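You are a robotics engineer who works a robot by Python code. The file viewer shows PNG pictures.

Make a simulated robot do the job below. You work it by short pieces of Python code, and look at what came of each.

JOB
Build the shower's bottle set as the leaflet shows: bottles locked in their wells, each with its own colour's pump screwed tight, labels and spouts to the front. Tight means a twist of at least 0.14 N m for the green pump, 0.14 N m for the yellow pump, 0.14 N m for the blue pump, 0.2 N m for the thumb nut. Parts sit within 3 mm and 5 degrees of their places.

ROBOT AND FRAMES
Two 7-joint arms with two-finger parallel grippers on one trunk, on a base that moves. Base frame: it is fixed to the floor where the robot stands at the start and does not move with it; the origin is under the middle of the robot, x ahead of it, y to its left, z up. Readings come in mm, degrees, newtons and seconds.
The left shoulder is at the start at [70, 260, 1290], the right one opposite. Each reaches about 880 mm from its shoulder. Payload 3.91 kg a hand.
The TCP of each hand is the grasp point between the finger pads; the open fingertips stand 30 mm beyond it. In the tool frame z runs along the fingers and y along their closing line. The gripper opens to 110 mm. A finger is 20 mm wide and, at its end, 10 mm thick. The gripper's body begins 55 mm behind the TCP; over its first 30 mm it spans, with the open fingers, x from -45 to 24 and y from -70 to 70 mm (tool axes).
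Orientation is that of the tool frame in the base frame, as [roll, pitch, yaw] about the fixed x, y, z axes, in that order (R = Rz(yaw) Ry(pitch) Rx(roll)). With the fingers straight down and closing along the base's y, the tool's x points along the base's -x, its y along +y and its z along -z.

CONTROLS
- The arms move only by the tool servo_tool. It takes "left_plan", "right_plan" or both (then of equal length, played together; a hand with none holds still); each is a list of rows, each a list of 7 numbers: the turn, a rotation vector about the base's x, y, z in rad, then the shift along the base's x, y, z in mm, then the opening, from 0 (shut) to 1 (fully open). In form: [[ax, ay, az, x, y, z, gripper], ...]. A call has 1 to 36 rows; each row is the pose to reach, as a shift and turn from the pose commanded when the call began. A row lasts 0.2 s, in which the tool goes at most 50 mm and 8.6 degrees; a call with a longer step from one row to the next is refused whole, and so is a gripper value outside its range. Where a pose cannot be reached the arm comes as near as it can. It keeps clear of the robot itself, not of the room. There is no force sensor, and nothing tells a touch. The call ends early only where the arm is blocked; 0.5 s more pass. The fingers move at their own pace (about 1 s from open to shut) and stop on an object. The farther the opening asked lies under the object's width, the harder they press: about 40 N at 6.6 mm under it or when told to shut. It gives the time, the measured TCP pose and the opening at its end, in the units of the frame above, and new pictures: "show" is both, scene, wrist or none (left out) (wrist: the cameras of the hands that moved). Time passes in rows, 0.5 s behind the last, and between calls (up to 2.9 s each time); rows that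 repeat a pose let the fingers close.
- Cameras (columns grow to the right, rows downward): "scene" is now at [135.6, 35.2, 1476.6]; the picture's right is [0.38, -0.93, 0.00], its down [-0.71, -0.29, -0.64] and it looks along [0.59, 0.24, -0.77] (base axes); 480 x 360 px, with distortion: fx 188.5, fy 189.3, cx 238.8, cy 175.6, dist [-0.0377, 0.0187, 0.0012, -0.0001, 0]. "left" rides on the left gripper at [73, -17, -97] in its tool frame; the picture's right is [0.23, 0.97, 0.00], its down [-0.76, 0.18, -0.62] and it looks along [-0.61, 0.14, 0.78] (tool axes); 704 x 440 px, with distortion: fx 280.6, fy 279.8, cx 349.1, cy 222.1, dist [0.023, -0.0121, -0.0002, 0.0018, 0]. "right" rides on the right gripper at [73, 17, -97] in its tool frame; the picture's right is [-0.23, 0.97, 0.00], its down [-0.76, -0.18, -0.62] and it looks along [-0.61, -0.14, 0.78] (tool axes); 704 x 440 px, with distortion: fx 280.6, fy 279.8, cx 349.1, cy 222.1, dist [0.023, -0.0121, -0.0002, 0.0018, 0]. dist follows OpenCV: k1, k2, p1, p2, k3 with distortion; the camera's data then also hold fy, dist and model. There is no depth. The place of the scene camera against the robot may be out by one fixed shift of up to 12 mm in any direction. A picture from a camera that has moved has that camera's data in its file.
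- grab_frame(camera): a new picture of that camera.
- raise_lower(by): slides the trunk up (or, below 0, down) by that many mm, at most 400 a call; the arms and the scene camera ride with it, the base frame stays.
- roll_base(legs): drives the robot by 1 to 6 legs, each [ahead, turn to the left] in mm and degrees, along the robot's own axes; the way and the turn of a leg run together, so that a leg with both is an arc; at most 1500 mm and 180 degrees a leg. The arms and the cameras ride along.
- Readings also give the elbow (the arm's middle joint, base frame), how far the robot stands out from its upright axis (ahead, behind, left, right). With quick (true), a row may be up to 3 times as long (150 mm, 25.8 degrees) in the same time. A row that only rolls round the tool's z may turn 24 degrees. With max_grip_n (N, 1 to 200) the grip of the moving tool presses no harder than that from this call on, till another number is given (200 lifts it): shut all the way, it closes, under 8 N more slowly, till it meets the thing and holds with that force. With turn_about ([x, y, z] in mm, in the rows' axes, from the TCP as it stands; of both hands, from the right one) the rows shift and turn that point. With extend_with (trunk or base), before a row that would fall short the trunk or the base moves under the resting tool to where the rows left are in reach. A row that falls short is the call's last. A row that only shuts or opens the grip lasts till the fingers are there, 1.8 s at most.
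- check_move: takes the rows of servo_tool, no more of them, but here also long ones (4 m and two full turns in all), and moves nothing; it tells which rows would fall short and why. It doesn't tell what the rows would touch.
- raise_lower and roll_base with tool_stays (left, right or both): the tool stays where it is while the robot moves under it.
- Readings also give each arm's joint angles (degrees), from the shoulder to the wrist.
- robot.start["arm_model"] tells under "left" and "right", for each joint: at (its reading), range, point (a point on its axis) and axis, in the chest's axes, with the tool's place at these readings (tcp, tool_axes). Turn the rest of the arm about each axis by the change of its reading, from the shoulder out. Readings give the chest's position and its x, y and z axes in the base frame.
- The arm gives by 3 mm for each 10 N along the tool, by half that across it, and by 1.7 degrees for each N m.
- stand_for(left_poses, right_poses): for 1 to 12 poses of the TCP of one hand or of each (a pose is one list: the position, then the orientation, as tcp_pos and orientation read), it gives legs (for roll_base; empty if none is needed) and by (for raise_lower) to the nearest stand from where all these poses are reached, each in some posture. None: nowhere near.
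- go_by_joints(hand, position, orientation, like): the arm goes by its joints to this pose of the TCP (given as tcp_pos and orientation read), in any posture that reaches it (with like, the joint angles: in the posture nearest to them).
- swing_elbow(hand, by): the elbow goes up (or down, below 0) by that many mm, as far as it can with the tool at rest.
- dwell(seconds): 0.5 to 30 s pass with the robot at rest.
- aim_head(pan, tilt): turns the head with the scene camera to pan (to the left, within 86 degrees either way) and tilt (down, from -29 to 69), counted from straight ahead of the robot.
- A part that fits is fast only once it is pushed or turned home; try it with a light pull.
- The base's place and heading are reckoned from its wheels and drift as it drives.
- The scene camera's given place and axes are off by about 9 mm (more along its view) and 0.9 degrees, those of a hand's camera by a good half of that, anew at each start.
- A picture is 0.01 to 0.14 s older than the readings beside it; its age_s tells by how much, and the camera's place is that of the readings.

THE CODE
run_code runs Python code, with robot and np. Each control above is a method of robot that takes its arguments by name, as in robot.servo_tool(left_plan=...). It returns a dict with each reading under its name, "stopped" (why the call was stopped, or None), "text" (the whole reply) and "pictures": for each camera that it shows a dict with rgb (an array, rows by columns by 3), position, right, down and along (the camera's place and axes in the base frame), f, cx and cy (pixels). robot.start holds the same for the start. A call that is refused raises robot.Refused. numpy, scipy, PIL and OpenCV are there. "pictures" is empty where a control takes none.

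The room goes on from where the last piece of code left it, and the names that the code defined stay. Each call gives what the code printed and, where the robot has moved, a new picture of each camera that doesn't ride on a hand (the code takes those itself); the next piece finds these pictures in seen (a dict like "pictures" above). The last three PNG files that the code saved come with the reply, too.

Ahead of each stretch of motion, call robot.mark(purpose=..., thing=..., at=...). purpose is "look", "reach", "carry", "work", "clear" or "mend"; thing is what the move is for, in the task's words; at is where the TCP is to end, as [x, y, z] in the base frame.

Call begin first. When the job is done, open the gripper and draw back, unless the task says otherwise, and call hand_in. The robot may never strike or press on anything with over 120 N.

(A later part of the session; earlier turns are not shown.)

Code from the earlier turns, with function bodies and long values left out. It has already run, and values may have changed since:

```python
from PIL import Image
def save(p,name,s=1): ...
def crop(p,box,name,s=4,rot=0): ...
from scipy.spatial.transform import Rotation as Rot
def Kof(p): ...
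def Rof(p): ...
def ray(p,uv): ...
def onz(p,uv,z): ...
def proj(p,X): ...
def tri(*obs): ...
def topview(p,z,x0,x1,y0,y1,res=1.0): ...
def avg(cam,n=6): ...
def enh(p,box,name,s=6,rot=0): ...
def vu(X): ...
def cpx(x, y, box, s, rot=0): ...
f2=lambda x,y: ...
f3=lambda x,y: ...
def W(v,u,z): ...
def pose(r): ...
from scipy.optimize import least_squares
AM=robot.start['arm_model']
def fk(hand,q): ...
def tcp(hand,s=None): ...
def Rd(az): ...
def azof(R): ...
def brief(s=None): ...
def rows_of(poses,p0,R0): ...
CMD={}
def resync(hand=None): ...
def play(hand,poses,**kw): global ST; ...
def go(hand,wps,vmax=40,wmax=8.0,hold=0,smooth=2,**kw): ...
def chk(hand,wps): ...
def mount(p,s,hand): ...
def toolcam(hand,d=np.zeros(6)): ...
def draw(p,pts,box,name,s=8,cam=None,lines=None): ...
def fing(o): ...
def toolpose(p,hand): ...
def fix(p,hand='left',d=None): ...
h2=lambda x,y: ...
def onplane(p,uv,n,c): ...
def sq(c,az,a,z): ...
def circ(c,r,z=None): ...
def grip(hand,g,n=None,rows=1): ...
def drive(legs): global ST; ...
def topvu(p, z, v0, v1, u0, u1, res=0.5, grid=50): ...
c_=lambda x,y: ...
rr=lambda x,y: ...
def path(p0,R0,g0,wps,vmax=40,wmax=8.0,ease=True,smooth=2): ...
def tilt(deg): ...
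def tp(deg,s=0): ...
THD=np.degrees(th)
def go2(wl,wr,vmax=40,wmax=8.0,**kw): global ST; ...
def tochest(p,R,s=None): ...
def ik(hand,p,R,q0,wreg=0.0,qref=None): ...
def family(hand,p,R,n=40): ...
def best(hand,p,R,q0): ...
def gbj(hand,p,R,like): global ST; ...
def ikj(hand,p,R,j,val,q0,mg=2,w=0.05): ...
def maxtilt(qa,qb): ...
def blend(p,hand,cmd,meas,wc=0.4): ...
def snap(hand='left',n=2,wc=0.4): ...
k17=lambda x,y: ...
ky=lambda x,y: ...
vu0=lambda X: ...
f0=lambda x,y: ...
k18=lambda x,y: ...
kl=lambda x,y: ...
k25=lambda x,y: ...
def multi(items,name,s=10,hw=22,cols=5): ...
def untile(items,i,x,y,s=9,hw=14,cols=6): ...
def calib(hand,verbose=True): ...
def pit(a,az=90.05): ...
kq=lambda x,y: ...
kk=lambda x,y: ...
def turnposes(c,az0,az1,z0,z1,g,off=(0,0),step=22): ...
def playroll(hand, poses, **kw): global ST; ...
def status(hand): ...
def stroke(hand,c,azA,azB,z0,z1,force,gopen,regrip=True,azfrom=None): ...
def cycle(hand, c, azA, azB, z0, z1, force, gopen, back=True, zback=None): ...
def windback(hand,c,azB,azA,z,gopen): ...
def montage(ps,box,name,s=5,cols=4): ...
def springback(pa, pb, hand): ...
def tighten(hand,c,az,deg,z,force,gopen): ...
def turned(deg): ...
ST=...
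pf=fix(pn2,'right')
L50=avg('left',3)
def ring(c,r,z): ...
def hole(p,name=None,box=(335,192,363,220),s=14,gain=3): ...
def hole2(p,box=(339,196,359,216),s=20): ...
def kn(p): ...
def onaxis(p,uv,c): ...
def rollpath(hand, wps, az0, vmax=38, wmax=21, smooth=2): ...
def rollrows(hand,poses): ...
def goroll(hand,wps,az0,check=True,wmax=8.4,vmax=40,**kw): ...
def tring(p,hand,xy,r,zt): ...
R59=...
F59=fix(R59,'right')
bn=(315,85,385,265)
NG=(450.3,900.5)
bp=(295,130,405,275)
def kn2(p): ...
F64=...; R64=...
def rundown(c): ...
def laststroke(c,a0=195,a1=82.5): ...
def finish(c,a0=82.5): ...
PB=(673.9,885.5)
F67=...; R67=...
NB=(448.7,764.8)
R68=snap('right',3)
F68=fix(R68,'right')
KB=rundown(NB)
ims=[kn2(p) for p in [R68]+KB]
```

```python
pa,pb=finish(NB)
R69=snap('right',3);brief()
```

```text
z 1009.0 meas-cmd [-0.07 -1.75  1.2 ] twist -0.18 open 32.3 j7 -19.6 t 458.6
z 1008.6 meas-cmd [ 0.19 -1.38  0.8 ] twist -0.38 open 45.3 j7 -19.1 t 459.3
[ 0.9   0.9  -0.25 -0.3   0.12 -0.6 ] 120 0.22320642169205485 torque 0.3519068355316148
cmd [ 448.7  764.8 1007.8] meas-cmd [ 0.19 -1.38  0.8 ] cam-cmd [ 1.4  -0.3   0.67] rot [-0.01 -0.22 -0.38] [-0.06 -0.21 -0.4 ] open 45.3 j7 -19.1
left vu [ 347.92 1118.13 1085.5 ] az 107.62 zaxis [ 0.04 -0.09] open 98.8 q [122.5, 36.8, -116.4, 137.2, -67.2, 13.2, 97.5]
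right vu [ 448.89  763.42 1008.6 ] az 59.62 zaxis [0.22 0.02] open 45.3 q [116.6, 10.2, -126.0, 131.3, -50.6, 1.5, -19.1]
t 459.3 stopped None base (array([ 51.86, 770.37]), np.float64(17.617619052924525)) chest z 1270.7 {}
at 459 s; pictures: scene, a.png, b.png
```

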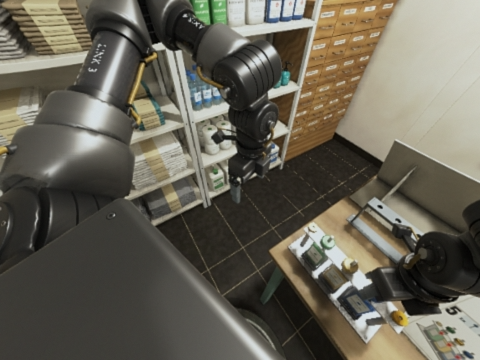

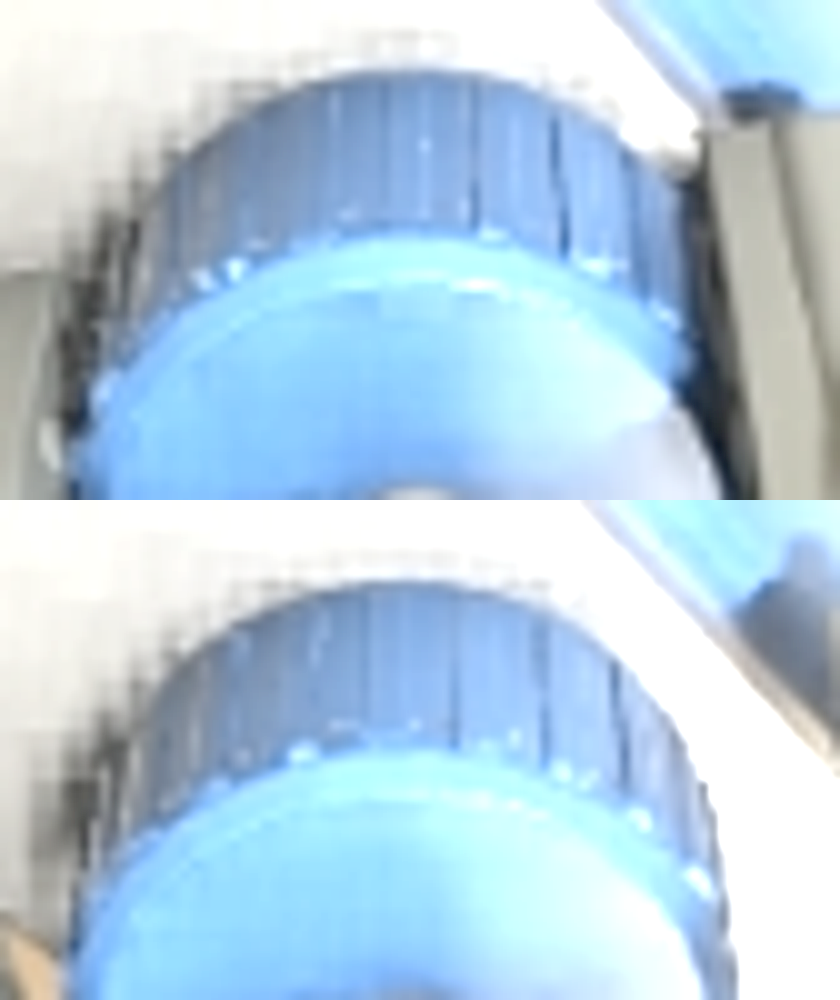

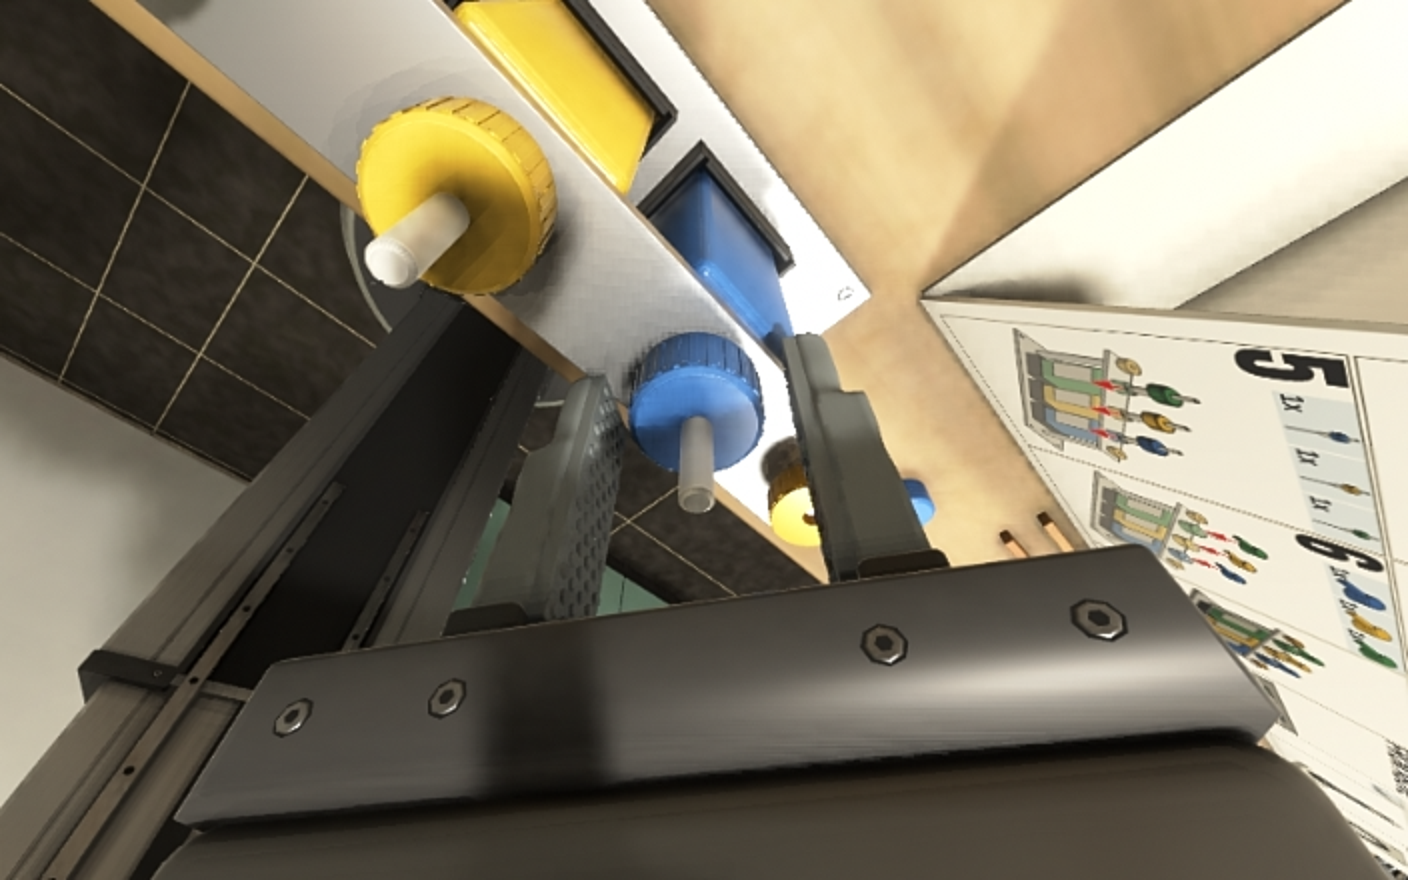

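```python
crop(R67,(130,0,210,75),'a.png',12)
crop(R67,(0,85,280,215),'b.png',5,rot=180)
def ik(hand,p,az,deg=0,dz=0,seeds=None):
    s=turned(deg);s['chest position']=np.array(s['chest position'])+[0,0,dz]
    pc,Rc=tochest(p,Rd(THD+az),s);rg=np.array(AM[hand]['range'])
    def f(q):
        a,B_,_=fk(hand,q);m=np.minimum(q-rg[:,0],rg[:,1]-q)[:6]
        return np.concatenate([(a-pc),300*Rot.from_matrix(B_@Rc.T).as_rotvec(),0.3*np.exp(-m/12)])
    out=[]
    for q0 in seeds or ([105,40,-125,130,-60,0,0],[100,80,-125,125,-60,-10,-100]):
        r=least_squares(f,q0,bounds=(rg[:,0],rg[:,1]));out.append((round(r.cost,3),r.x.round(0).tolist(),round(np.linalg.norm(r.fun[:6]),2)))
    return min(out)
for deg in (0,-18,-30):
    for nm,c,az in (('blue',(434,569),25),('yellow',(417,390),-13),('green',(425,165),115),('green',(425,165),-65),('wellG',NG,0)):
        print(deg,nm,az,ik('right',W(*c,892 if nm!='wellG' else 1040),az,deg))
```

```text
0 blue 25 (np.float64(0.026), [91.0, 46.0, -128.0, 140.0, -64.0, -27.0, -11.0], np.float64(0.0))
0 yellow -13 (np.float64(0.012), [72.0, 89.0, -104.0, 135.0, -66.0, -22.0, -19.0], np.float64(0.0))
0 green 115 (np.float64(0.001), [-36.0, 117.0, -55.0, 103.0, 4.0, 9.0, -172.0], np.float64(0.0))
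0 green -65 (np.float64(0.0), [21.0, 107.0, -77.0, 101.0, -34.0, 6.0, -7.0], np.float64(0.0))
0 wellG 0 (np.float64(0.003), [115.0, -4.0, -114.0, 109.0, -58.0, 15.0, 39.0], np.float64(0.0))
-18 blue 25 (np.float64(0.004), [93.0, 25.0, -124.0, 125.0, -61.0, -15.0, -21.0], np.float64(0.0))
-18 yellow -13 (np.float64(0.004), [93.0, 58.0, -123.0, 125.0, -63.0, -15.0, -16.0], np.float64(0.0))
-18 green 115 (np.float64(1289.191), [112.0, 70.0, -147.0, 101.0, -56.0, -3.0, -172.0], np.float64(50.78))
-18 green -65 (np.float64(0.002), [93.0, 78.0, -119.0, 93.0, -64.0, -1.0, -11.0], np.float64(0.0))
-18 wellG 0 (np.float64(0.036), [109.0, -21.0, -105.0, 88.0, -69.0, 18.0, 19.0], np.float64(0.0))
-30 blue 25 (np.float64(0.002), [94.0, 12.0, -122.0, 113.0, -59.0, -8.0, -29.0], np.float64(0.0))
-30 yellow -13 (np.float64(0.002), [94.0, 40.0, -122.0, 114.0, -61.0, -9.0, -19.0], np.float64(0.0))
-30 green 115 (np.float64(626.173), [106.0, 49.0, -147.0, 92.0, -46.0, 7.0, -172.0], np.float64(35.39))
-30 green -65 (np.float64(0.002), [93.0, 57.0, -121.0, 84.0, -62.0, 4.0, -10.0], np.float64(0.0))
-30 wellG 0 (np.float64(1156.437), [100.0, -23.0, -93.0, 85.0, -78.0, 9.0, 7.0], np.float64(48.09))
at 459 s; pictures: a.png, b.png
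```

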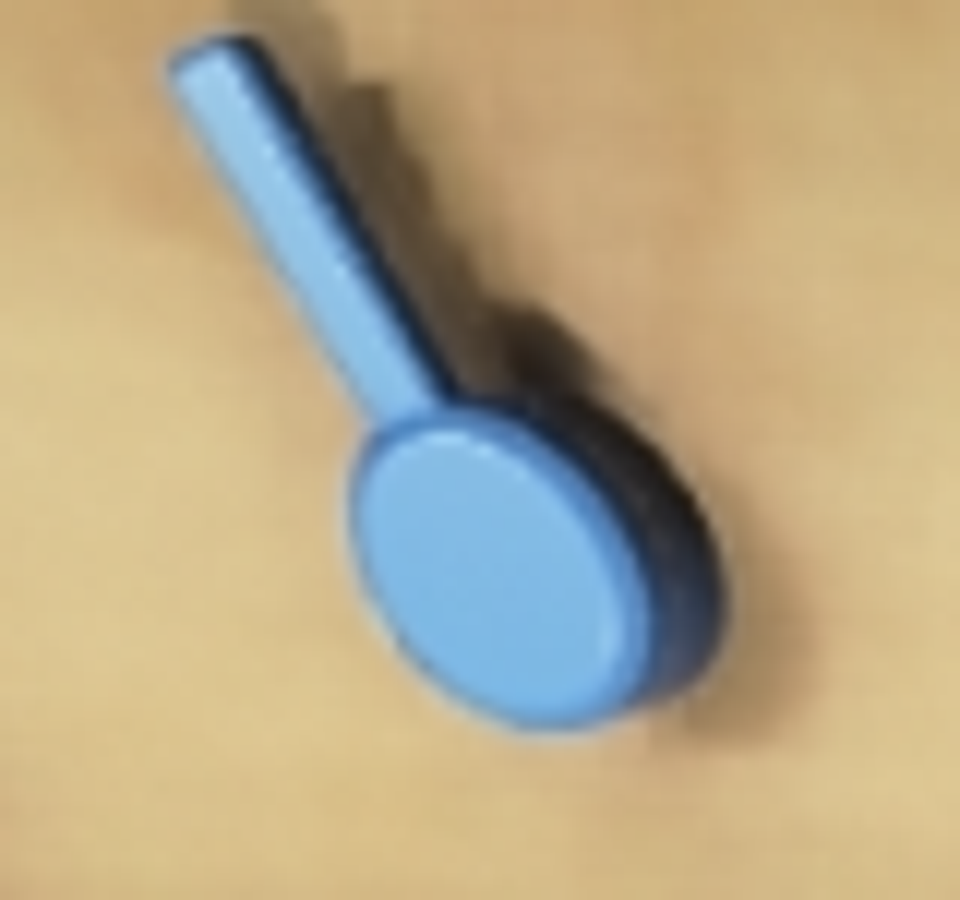

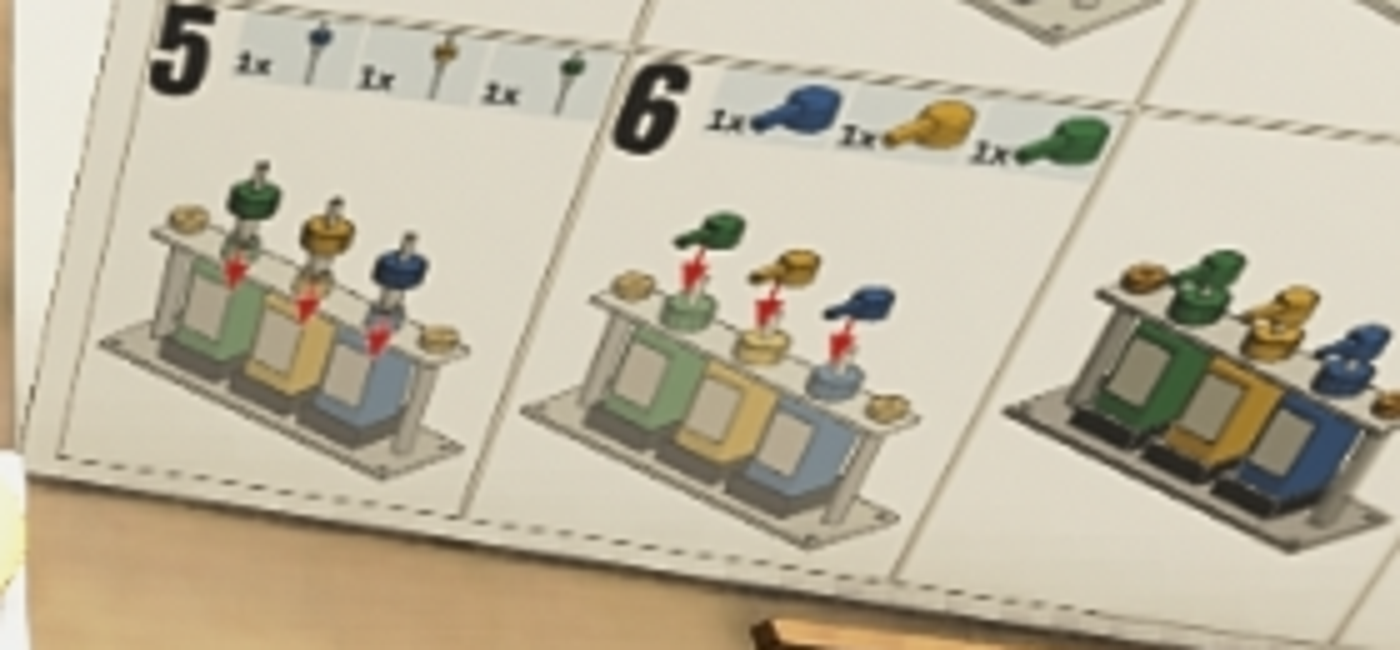

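```python
def blob(p,kind,box):
    im=p['rgb'].astype(int);r,g,b=im[...,0],im[...,1],im[...,2]
    m={'blue':(b-r>25)&(b>150)}[kind];mm=np.zeros_like(m);mm[box[1]:box[3],box[0]:box[2]]=True;return m&mm
bb={'R59':(0,0,80,60),'R64':(65,0,145,65),'R67':(130,0,210,75)}
ims=[np.array(Image.fromarray(p['rgb']).crop((b[0],0,b[0]+80,75)).resize((560,525),Image.BICUBIC)) for p,b in zip((R59,R64,R67),bb.values())]
Image.fromarray(np.hstack(ims)).save('a.png')
for z in (872,876,880):
    c=vu(onz(F67,cpx(495,572,(130,0,210,75),12),z));t=vu(onz(F67,cpx(208,55,(130,0,210,75),12),z));print(z,c,t,np.degrees(np.arctan2(*(t-c)[1::-1]))%360,np.linalg.norm(t-c))
```

```text
872 [434.95 567.24 872.  ] [398.89 553.06 872.  ] 201.4542658675212 38.750510799924434
876 [434.24 569.32 876.  ] [398.57 555.3  876.  ] 201.45426586752095 38.32347561572553
880 [433.52 571.4  880.  ] [398.25 557.53 880.  ] 201.4542658675211 37.89644043152654
at 459 s; pictures: a.png
```

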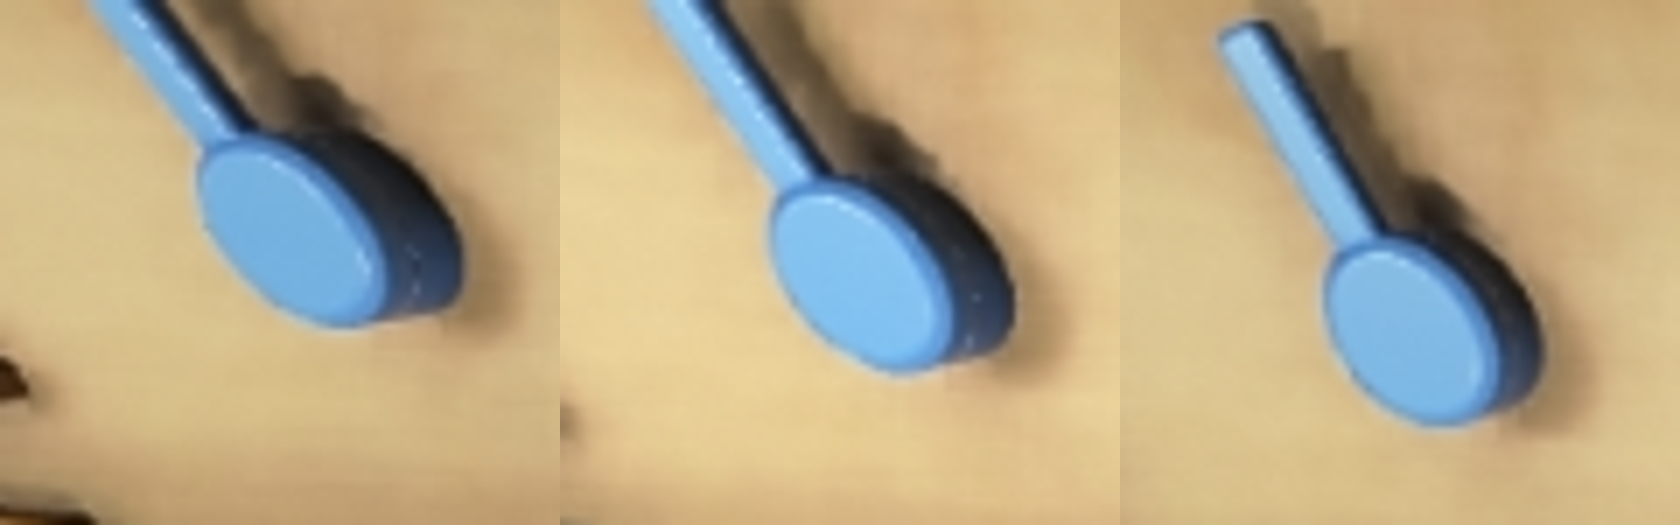

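```python
X,er=tri((F59,cpx(290,230,(0,0,80,75),7)),(F64,cpx(860-560,274,(65,0,145,75),7)),(F67,cpx(1410-1120,331,(130,0,210,75),7)));print(vu(X),er)
c=vu(X)
ims=[]
for Fp,b in ((F59,(0,0,80,75)),(F67,(130,0,210,75))):
    draw(Fp,[],b,'t.png',9,lines=[ring(c,13,c[2]-1),ring(c,13,860)]);ims.append(np.array(Image.open('t.png')))
Image.fromarray(np.hstack(ims)).save('a.png')
HB=(434.3,569.5)
wps=[(*NB,1058,58,.41,25),(446,740,1068,54,.41),(438,640,1060,38,.41),(*HB,975,21.5,.41),(*HB,930,21.5,.41,20),(*HB,892,21.5,.41,20)]
ps_=rollpath('right',wps,60,vmax=40,wmax=8.4)
print(robot.check_move(right_plan=rollrows('right',ps_))['text'])
```

```text
[434.24 569.12 874.17] [1.4, 1.5, 0.4]
right hand would fall short: row 6, 7, 8, 9, 10, 11, 12, 13, 14 (row 6: joint 3, 4 at its end (1 is at the shoulder); short by 36.0 mm and 6.0 degrees; another posture of the arm reaches the last pose; with extend_with the robot looks for a place from which the rows are in reach)
at 459 s; pictures: scene, t.png, a.png
```

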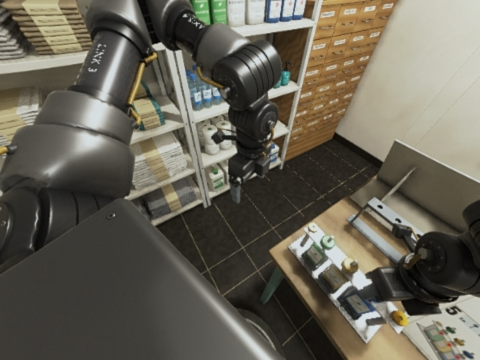

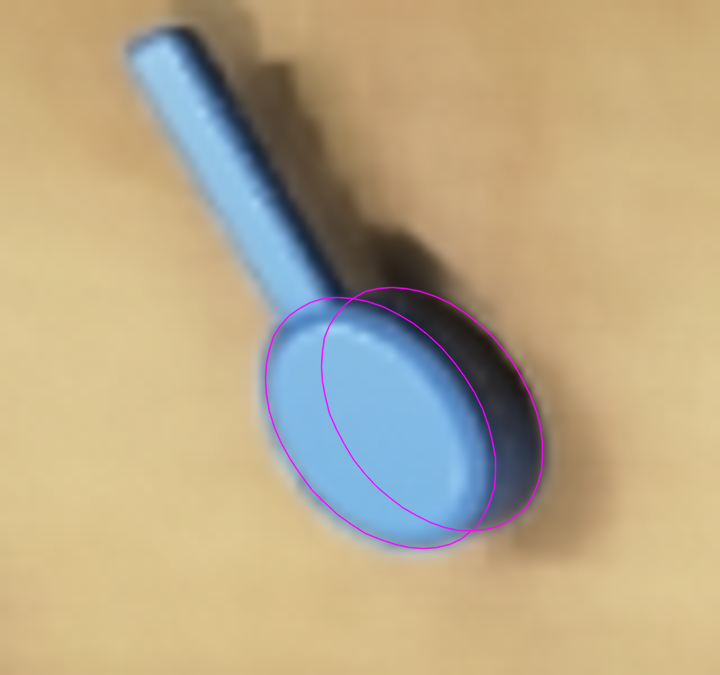

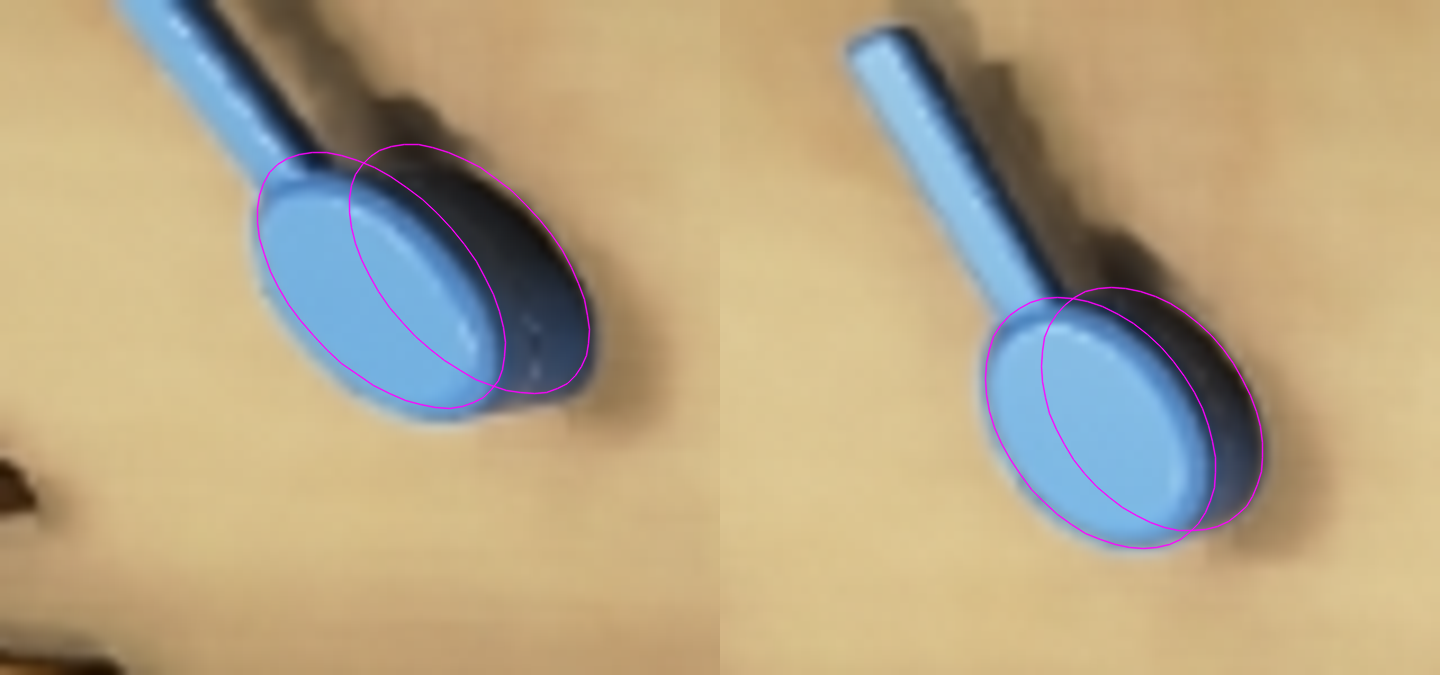

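```python
for px in ((48,95),(250,370),(455,625)): print('cabinet foot',vu(onz(pf,h2(*px),0)))
FL50=fix(L50,'left')
for px in ((95,450),(105,640),(140,640)): print('cabinet foot (left cam)',vu(onz(FL50,h2(*px),0)))
def ik2(hand,p,az,back,deg,dz=0):
    s=turned(deg);h=np.radians(ST['robot x, y, heading'][2]+deg/2)
    s['chest position']=np.array(s['chest position'])+[-back*np.cos(h),-back*np.sin(h),dz]
    pc,Rc=tochest(p,Rd(THD+az),s);rg=np.array(AM[hand]['range'])
    def f(q):
        a,B_,_=fk(hand,q);m=np.minimum(q-rg[:,0],rg[:,1]-q)[:6]
        return np.concatenate([(a-pc),300*Rot.from_matrix(B_@Rc.T).as_rotvec(),0.3*np.exp(-m/12)])
    r=least_squares(f,[105,40,-125,120,-60,0,0],bounds=(rg[:,0],rg[:,1]));return r.x.round(0).tolist(),round(np.linalg.norm(r.fun[:6]),2)
for back,deg in ((80,0),(120,0),(100,-8)):
    for nm,p,az in (('via',W(440,620,1065),30),('blue',W(434,569,892),22),('yellow',W(417,390,892),-13),('green',W(425,165,892),-65),('wellG',W(*NG,1040),180)):
        print(back,deg,nm,ik2('right',p,az,back,deg))
```

```text
cabinet foot [-611.52  502.35    0.  ]
cabinet foot [-646.6     3.81    0.  ]
cabinet foot [-672.18 -923.48   -0.  ]
cabinet foot (left cam) [-599.62 -481.3     0.  ]
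cabinet foot (left cam) [ -628.14 -1560.19     0.  ]
cabinet foot (left cam) [ -514.74 -1491.63     0.  ]
80 0 via ([123.0, 37.0, -125.0, 133.0, -63.0, 10.0, -12.0], np.float64(0.0))
80 0 blue ([93.0, 45.0, -123.0, 125.0, -62.0, -16.0, -19.0], np.float64(0.0))
80 0 yellow ([92.0, 79.0, -120.0, 124.0, -65.0, -15.0, -18.0], np.float64(0.0))
80 0 green ([-11.0, 103.0, -39.0, 95.0, -39.0, 9.0, -2.0], np.float64(0.0))
80 0 wellG ([112.0, -4.0, -118.0, 91.0, -59.0, 22.0, -157.0], np.float64(0.0))
120 0 via ([122.0, 35.0, -125.0, 124.0, -63.0, 13.0, -19.0], np.float64(0.0))
120 0 blue ([94.0, 43.0, -123.0, 117.0, -62.0, -11.0, -24.0], np.float64(0.0))
120 0 yellow ([93.0, 73.0, -121.0, 118.0, -64.0, -12.0, -18.0], np.float64(0.0))
120 0 green ([-28.0, 101.0, -16.0, 90.0, -45.0, 10.0, -2.0], np.float64(0.0))
120 0 wellG ([111.0, -6.0, -120.0, 81.0, -61.0, 25.0, -165.0], np.float64(0.0))
100 -8 via ([120.0, 27.0, -123.0, 120.0, -61.0, 14.0, -21.0], np.float64(0.0))
100 -8 blue ([94.0, 34.0, -122.0, 114.0, -61.0, -9.0, -26.0], np.float64(0.0))
100 -8 yellow ([94.0, 63.0, -122.0, 115.0, -63.0, -10.0, -19.0], np.float64(0.0))
100 -8 green ([92.0, 80.0, -118.0, 84.0, -64.0, 3.0, -11.0], np.float64(0.0))
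100 -8 wellG ([99.0, -15.0, -101.0, 59.0, -84.0, 16.0, 172.0], np.float64(20.98))
at 459 s; pictures: none, as the robot has not moved
```

```python
robot.mark(purpose='clear',thing='blue pump',at=[float(x) for x in W(*NB,1068)])
goroll('right',[(*NB,1050,56,.41,22),(*NB,1068,46,.41,20)],60,check=False)
robot.mark(purpose='reach',thing='blue spout head',at=[float(x) for x in W(*HB,892)])
def drive2(legs):
    global ST
    x0,y0,h0=ST['robot x, y, heading'];old=dict(CMD);t0={h:tcp(h) for h in CMD}
    ST=robot.roll_base(legs=legs);x1,y1,h1=ST['robot x, y, heading']
    Q=Rot.from_euler('z',h1-h0,degrees=True).as_matrix()
    for h in CMD:
        p=np.array([x1,y1,0])+Q@(old[h][0]-[x0,y0,0]);print(h,'moved cmd - meas',(p-tcp(h)[0]).round(1));CMD[h]=(p,Q@old[h][1])
    brief()
drive2([[-90,-5]])
ST=robot.aim_head(pan=-32,tilt=50)
S70=avg('scene',4);crop(S70,(0,0,480,360),'a.png',3)
AZ=(azof(CMD['right'][1])-THD);print(AZ)
R70=snap('right',2);crop(R70,(0,0,704,440),'b.png',2)
```

```text
z 1069.0 meas-cmd [ 0.79 -1.37  1.  ] twist -0.38 open 45.3 j7 -4.0 t 460.8
left moved cmd - meas [-4.8 -0.  -0.5]
right moved cmd - meas [-5.1  2.5  0.3]
left vu [ 291.97 1069.77 1085.5 ] az 102.72 zaxis [ 0.04 -0.09] open 98.8 q [122.6, 36.8, -116.3, 137.2, -67.3, 13.4, 97.5]
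right vu [ 361.24  707.09 1067.7 ] az 40.72 zaxis [ 0.23 -0.2 ] open 45.3 q [125.5, 12.7, -122.1, 133.1, -50.9, 10.9, -4.1]
t 462.7 stopped None base (array([-38.21, 751.09]), np.float64(12.517619052924523)) chest z 1269.3 {}
40.89999999999999
cmd [ 356.56  710.27 1068.  ] meas-cmd [ 2.6  -4.89  1.3 ] cam-cmd [ 2.13 -4.36  0.23] rot [-0.16 -0.27 -0.18] [-0.09 -0.28 -0.17] open 45.3 j7 -4.1
at 464 s; pictures: scene, a.png, b.png
```

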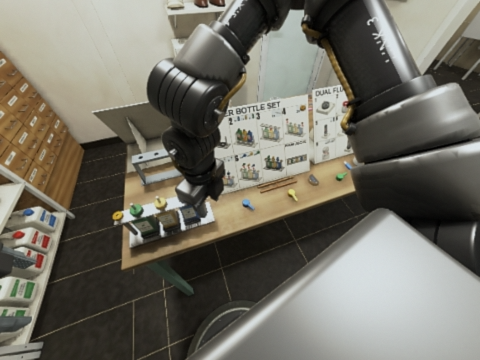

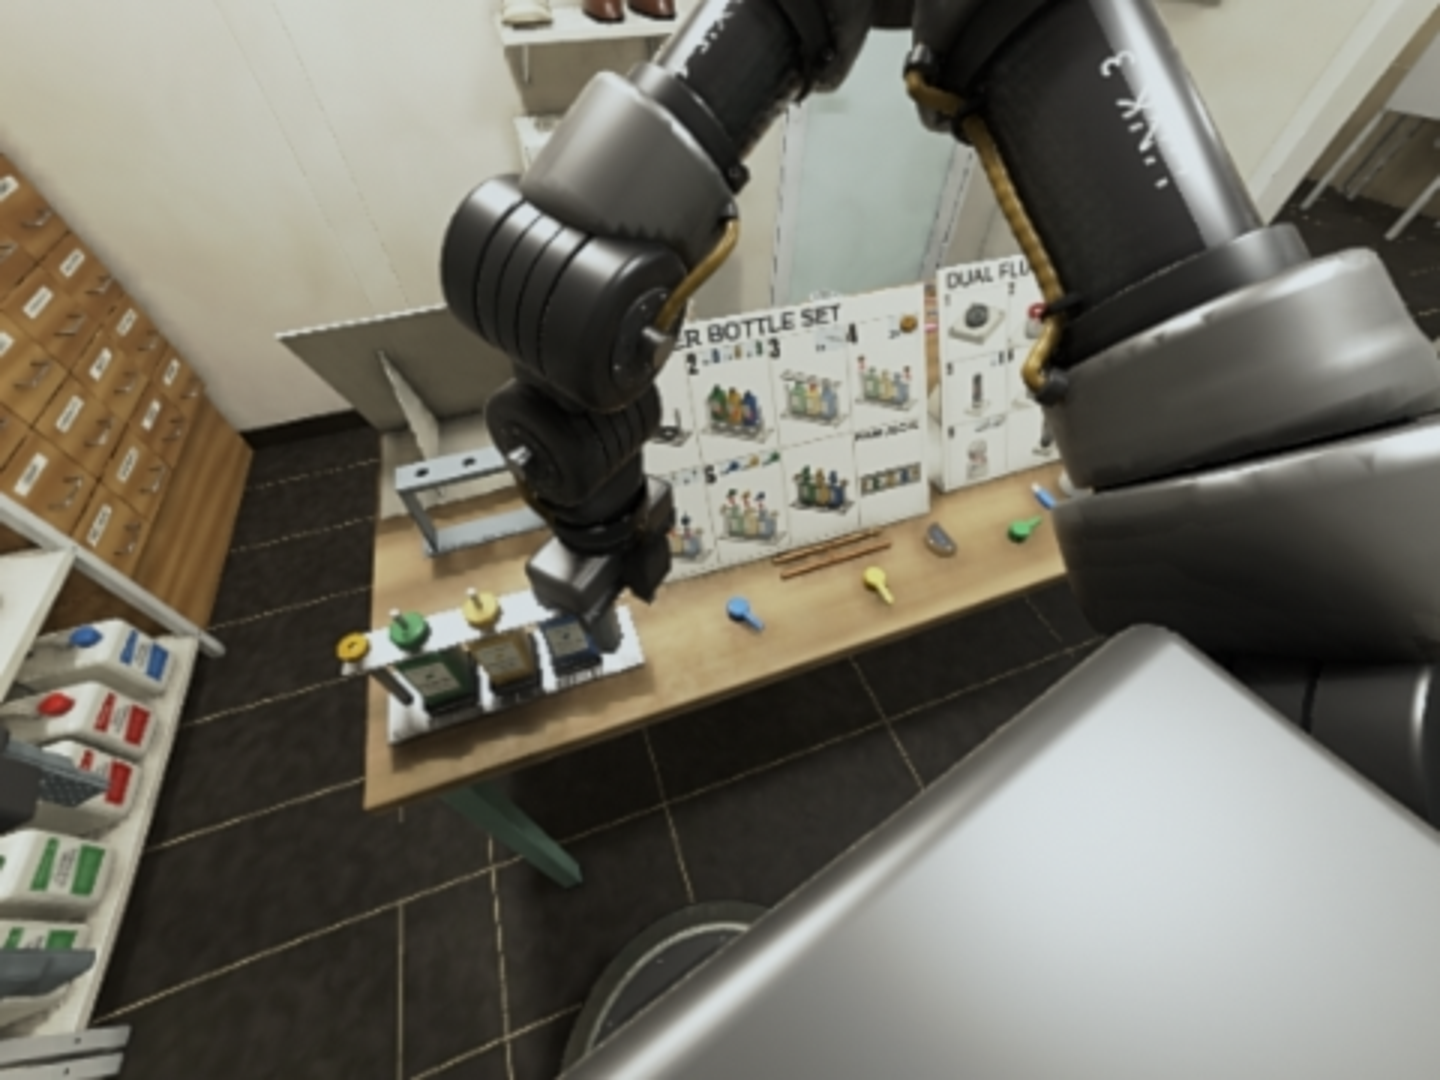

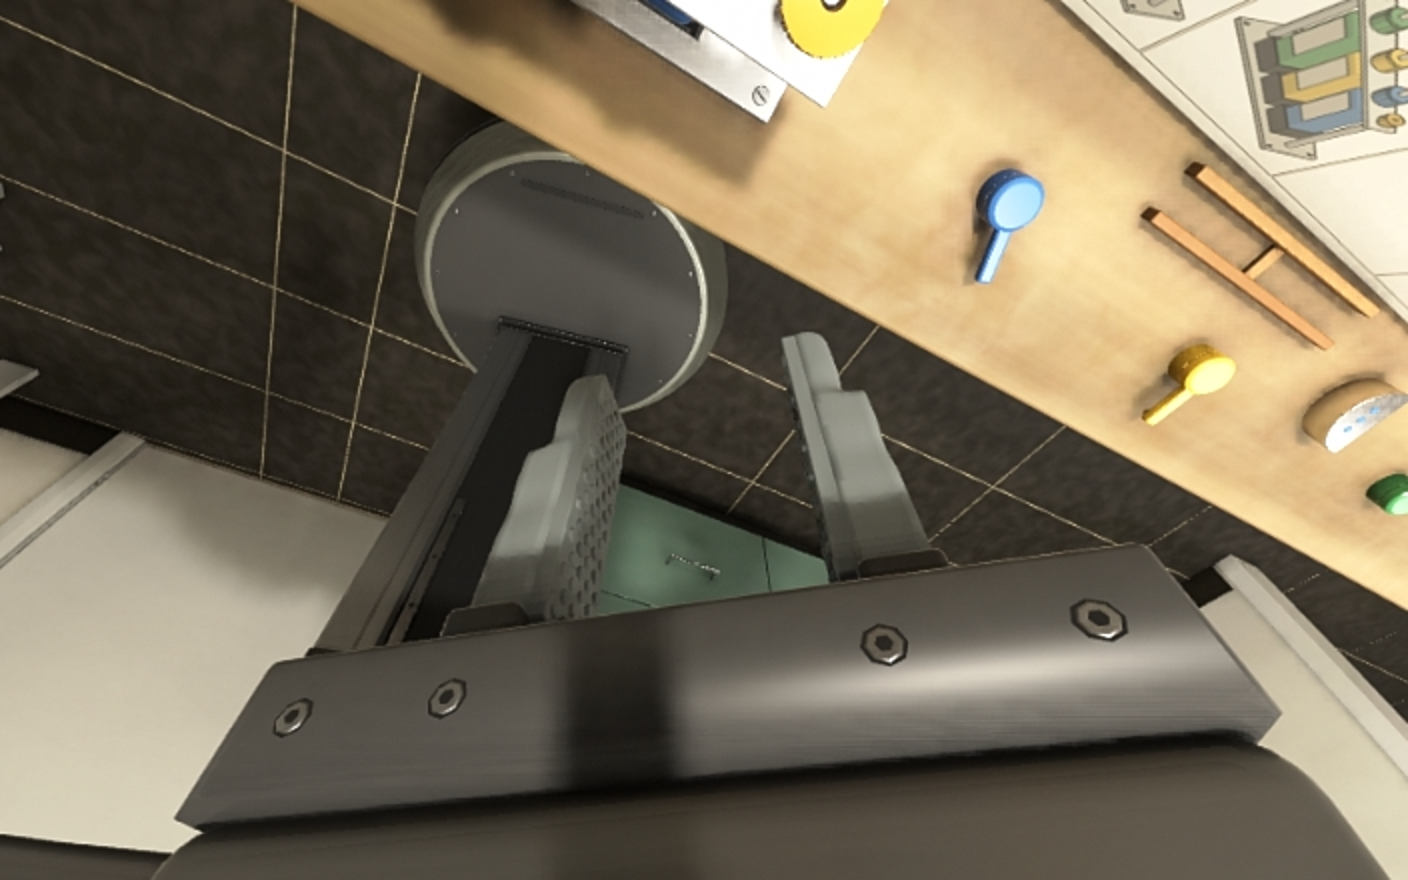

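```python
CMD['right']=(W(359.3,705.9,1068),Rd(THD+41.0));resync('left')
R70=snap('right',3);F70=fix(R70,'right')
b3=(475,75,535,150);b4=(562,160,632,220)
crop(R70,b3,'a.png',12);crop(R70,b4,'b.png',12)
for nm,a,b in (('blue',(1016,203),(986,279)),('yellow',(1210,376),(1150,418))):
    c=vu(onz(F70,h2(*a),874.5));t=vu(onz(F70,h2(*b),873.5));print(nm,c,np.degrees(np.arctan2(*(t-c)[1::-1]))%360,np.linalg.norm(t-c))
print('green',vu(onz(F70,h2(1400,503),874.5)))
for nm,a,b in (('blue',(739,607),(761,627)),('yellow',(875,576),(890,600)),('green',(1020,531),(1040,520))):
    c=vu(onz(S70,(a[0]/3-.33,a[1]/3-.33),874.5));t=vu(onz(S70,(b[0]/3-.33,b[1]/3-.33),873.5));print(nm,c,np.degrees(np.arctan2(*(t-c)[1::-1]))%360,np.linalg.norm(t-c))
crop(S70,(290,140,370,205),'c.png',12)
```

```text
cmd [ 359.3  705.9 1068. ] meas-cmd [-0.13 -0.52  1.3 ] cam-cmd [-0.61  0.01  0.23] rot [-0.16 -0.27 -0.28] [-0.09 -0.28 -0.27] open 45.3 j7 -4.1
blue [432.33 570.12 874.5 ] 205.2426983256356 38.54363842496405
yellow [414.39 393.34 874.5 ] 176.4448547800397 36.611711433957744
green [411.76 173.1  874.5 ]
blue [433.15 578.96 874.5 ] 203.55855893348604 36.81204329494186
yellow [417.36 401.46 874.5 ] 179.8224030929392 37.03411777042539
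green [415.29 178.43 874.5 ] 280.17406166192876 41.04716773846044
at 464 s; pictures: a.png, b.png, c.png
```

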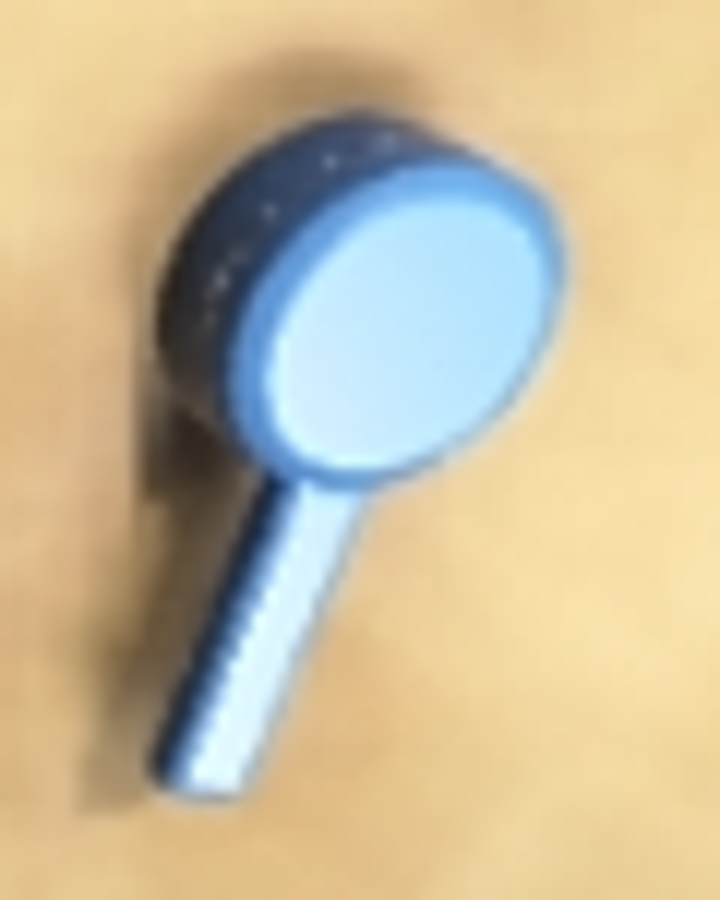

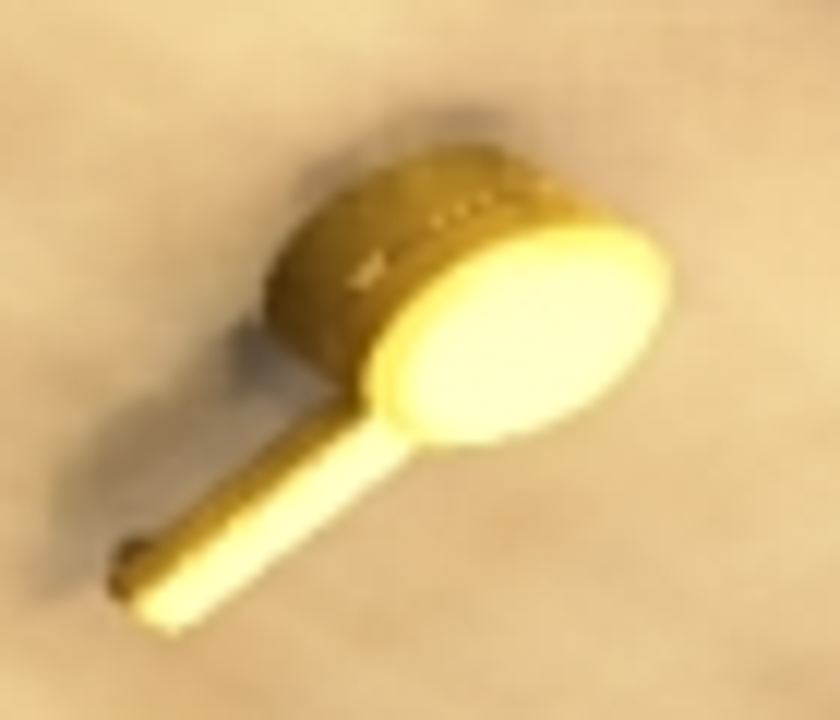

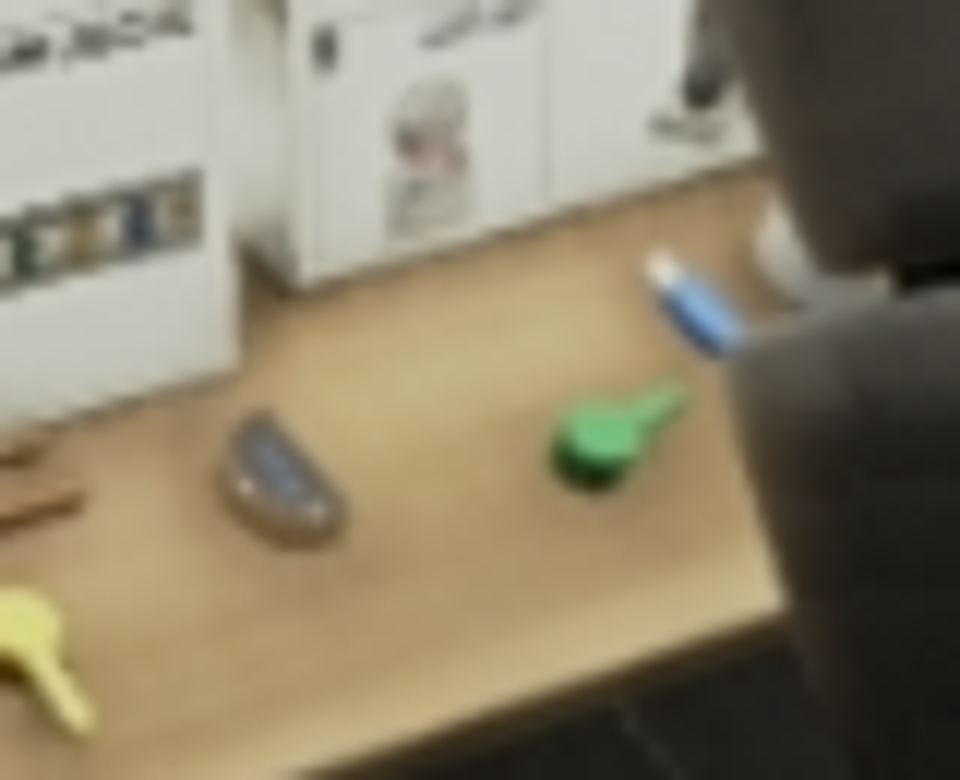

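```python
HB=(432.4,570.3)
if goroll('right',[(400,630,1040,32,.38),(*HB,955,23,.38),(*HB,928,23,.38,18)],41.0):
    R71=snap('right',3);F71=fix(R71,'right');bh=(305,125,395,260)
    draw(F71,[],bh,'a.png',8,lines=[ring(HB,13,873),ring(HB,13,860),[W(*HB,873.5),W(HB[0]+38*np.cos(np.radians(203)),HB[1]+38*np.sin(np.radians(203)),873.5)]]);brief()
```

```text
z 929.3 meas-cmd [-0.5   0.33  1.3 ] twist -0.58 open 42.1 j7 -19.7 t 466.5
cmd [432.4 570.3 928. ] meas-cmd [-0.5   0.33  1.3 ] cam-cmd [-0.14  0.64  1.05] rot [-0.18 -0.08 -0.58] [-0.22 -0.15 -0.55] open 42.1 j7 -19.7
left vu [ 291.36 1066.32 1085.9 ] az 102.72 zaxis [ 0.13 -0.06] open 98.8 q [122.4, 36.8, -116.4, 137.3, -67.2, 13.1, 97.6]
right vu [431.9  570.63 929.3 ] az 22.42 zaxis [ 0.1  -0.17] open 42.1 q [99.9, 38.0, -124.3, 122.7, -62.2, -8.0, -19.7]
t 466.5 stopped None base (array([-38.31, 751.11]), np.float64(12.517619052924523)) chest z 1271.9 {}
at 467 s; pictures: scene, a.png
```

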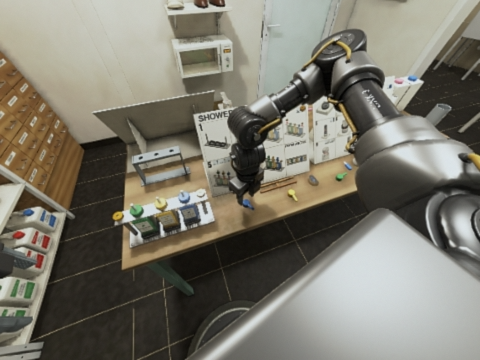

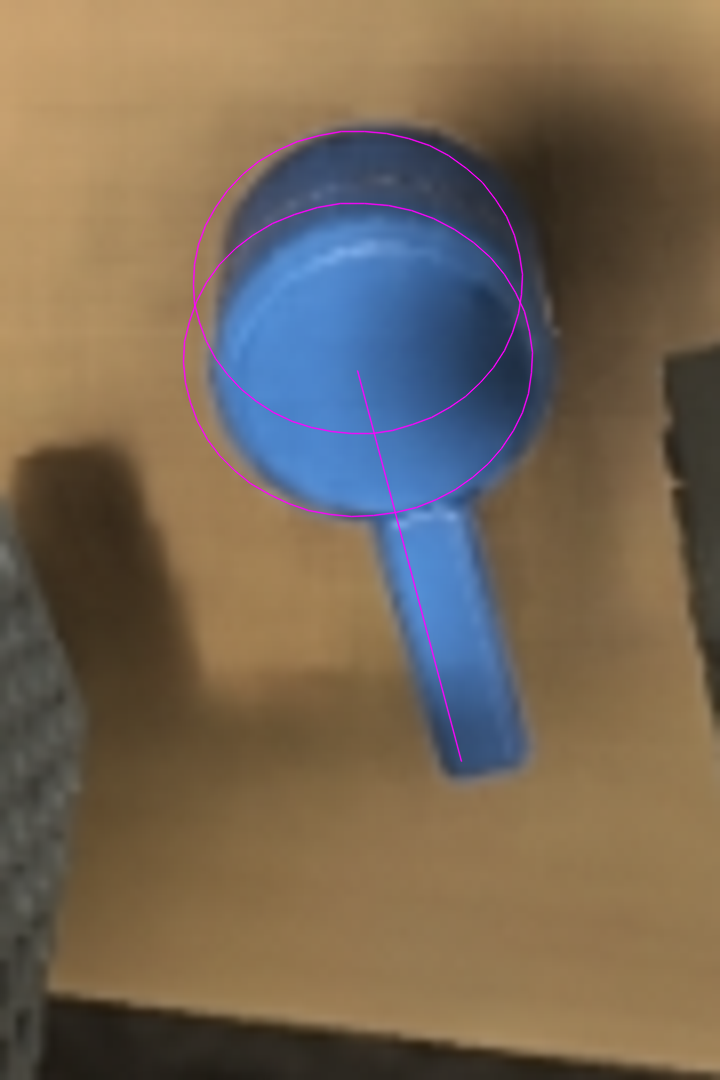

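```python
c=vu(onz(F71,cpx(383,366,bh,8),873.3));t=vu(onz(F71,cpx(487,770,bh,8),872.5));print(c,np.degrees(np.arctan2(*(t-c)[1::-1]))%360)
HB=(c[0]+0.2,c[1]-0.2)
goroll('right',[(*HB,891.2,23.4,.38,16)],23,check=False)
R72=snap('right',3);F72=fix(R72,'right');bh=(305,155,395,280)
def tline(p,pts,hand='right'):
    t,R=toolpose(p,hand);return [t+R@np.array(q,float) for q in pts]
def headov(p,Fp,name,zt=17.3,extra=[]):
    draw(Fp,[],bh,name,8,lines=[tring(p,'right',(0,0),13,zt+1.3),tring(p,'right',(0,0),13,zt+14.3),tline(p,[(0,0,zt+1),(-38,0,zt+1)])]+extra)
headov(R72,F72,'a.png')
```

```text
[432.96 568.46 873.3 ] 202.84771960967407
z 893.2 meas-cmd [ 1.74 -1.31  2.  ] twist -0.38 open 42.1 j7 -23.6 t 467.7
cmd [433.16 568.26 891.2 ] meas-cmd [ 1.74 -1.31  2.  ] cam-cmd [ 1.05 -1.64  0.3 ] rot [-0.37 -0.16 -0.38] [-0.17 -0.18 -0.41] open 42.1 j7 -23.6
at 468 s; pictures: scene, a.png
```

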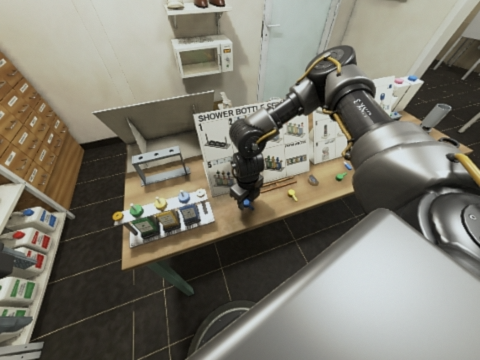

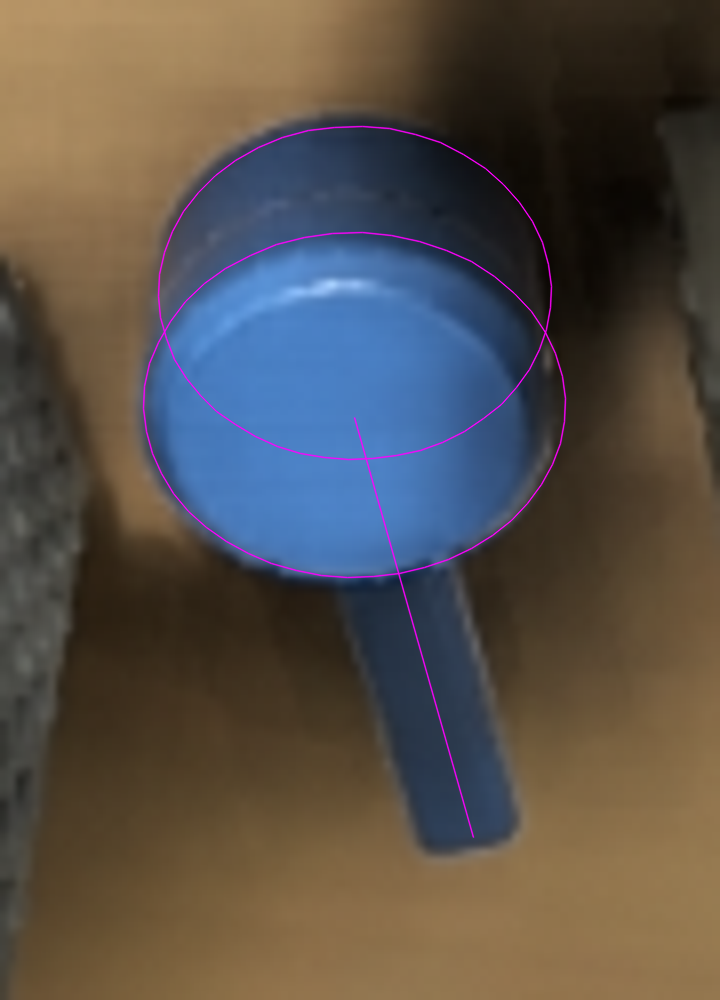

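```python
grip('right',0,35);status('right')
robot.mark(purpose='carry',thing='blue spout head',at=[float(x) for x in W(*NB,1045)])
if goroll('right',[(*HB,915,23,0,15),(436,590,1010,16,0),(443,680,1082,7,0),(*NB,1088,0,0),(*NB,1082,0,0,10)],23.4):
    R73=snap('right',4);F73=fix(R73,'right');crop(R73,(0,0,704,440),'b.png',2);brief()
    bh=(305,120,395,280);headov(R73,F73,'a.png',extra=[ring(NB,3.7,1017.5),ring(NB,16.5,991.5)])
```

```text
z 892.9 meas-cmd [ 1.36 -1.15  1.7 ] twist -0.38 open 24.9 j7 -23.6 t 469.0
z 1083.0 meas-cmd [-0.16 -0.32  1.  ] twist -0.08 open 24.9 j7 17.3 t 471.7
cmd [ 448.7  764.8 1082. ] meas-cmd [-0.16 -0.32  1.  ] cam-cmd [-0.94 -2.16  0.21] rot [-0.2  -0.2  -0.08] [-0.2  -0.26 -0.04] open 24.9 j7 17.3
left vu [ 290.36 1067.07 1086.4 ] az 102.72 zaxis [ 0.13 -0.06] open 98.8 q [122.6, 36.8, -116.3, 137.3, -67.3, 13.3, 97.6]
right vu [ 448.54  764.48 1083.  ] az 359.92 zaxis [ 0.23 -0.17] open 24.9 q [113.8, 11.8, -108.9, 107.4, -70.1, 18.0, 17.3]
t 471.7 stopped None base (array([-38.31, 751.11]), np.float64(12.517619052924523)) chest z 1270.6 {}
at 472 s; pictures: scene, b.png, a.png
```

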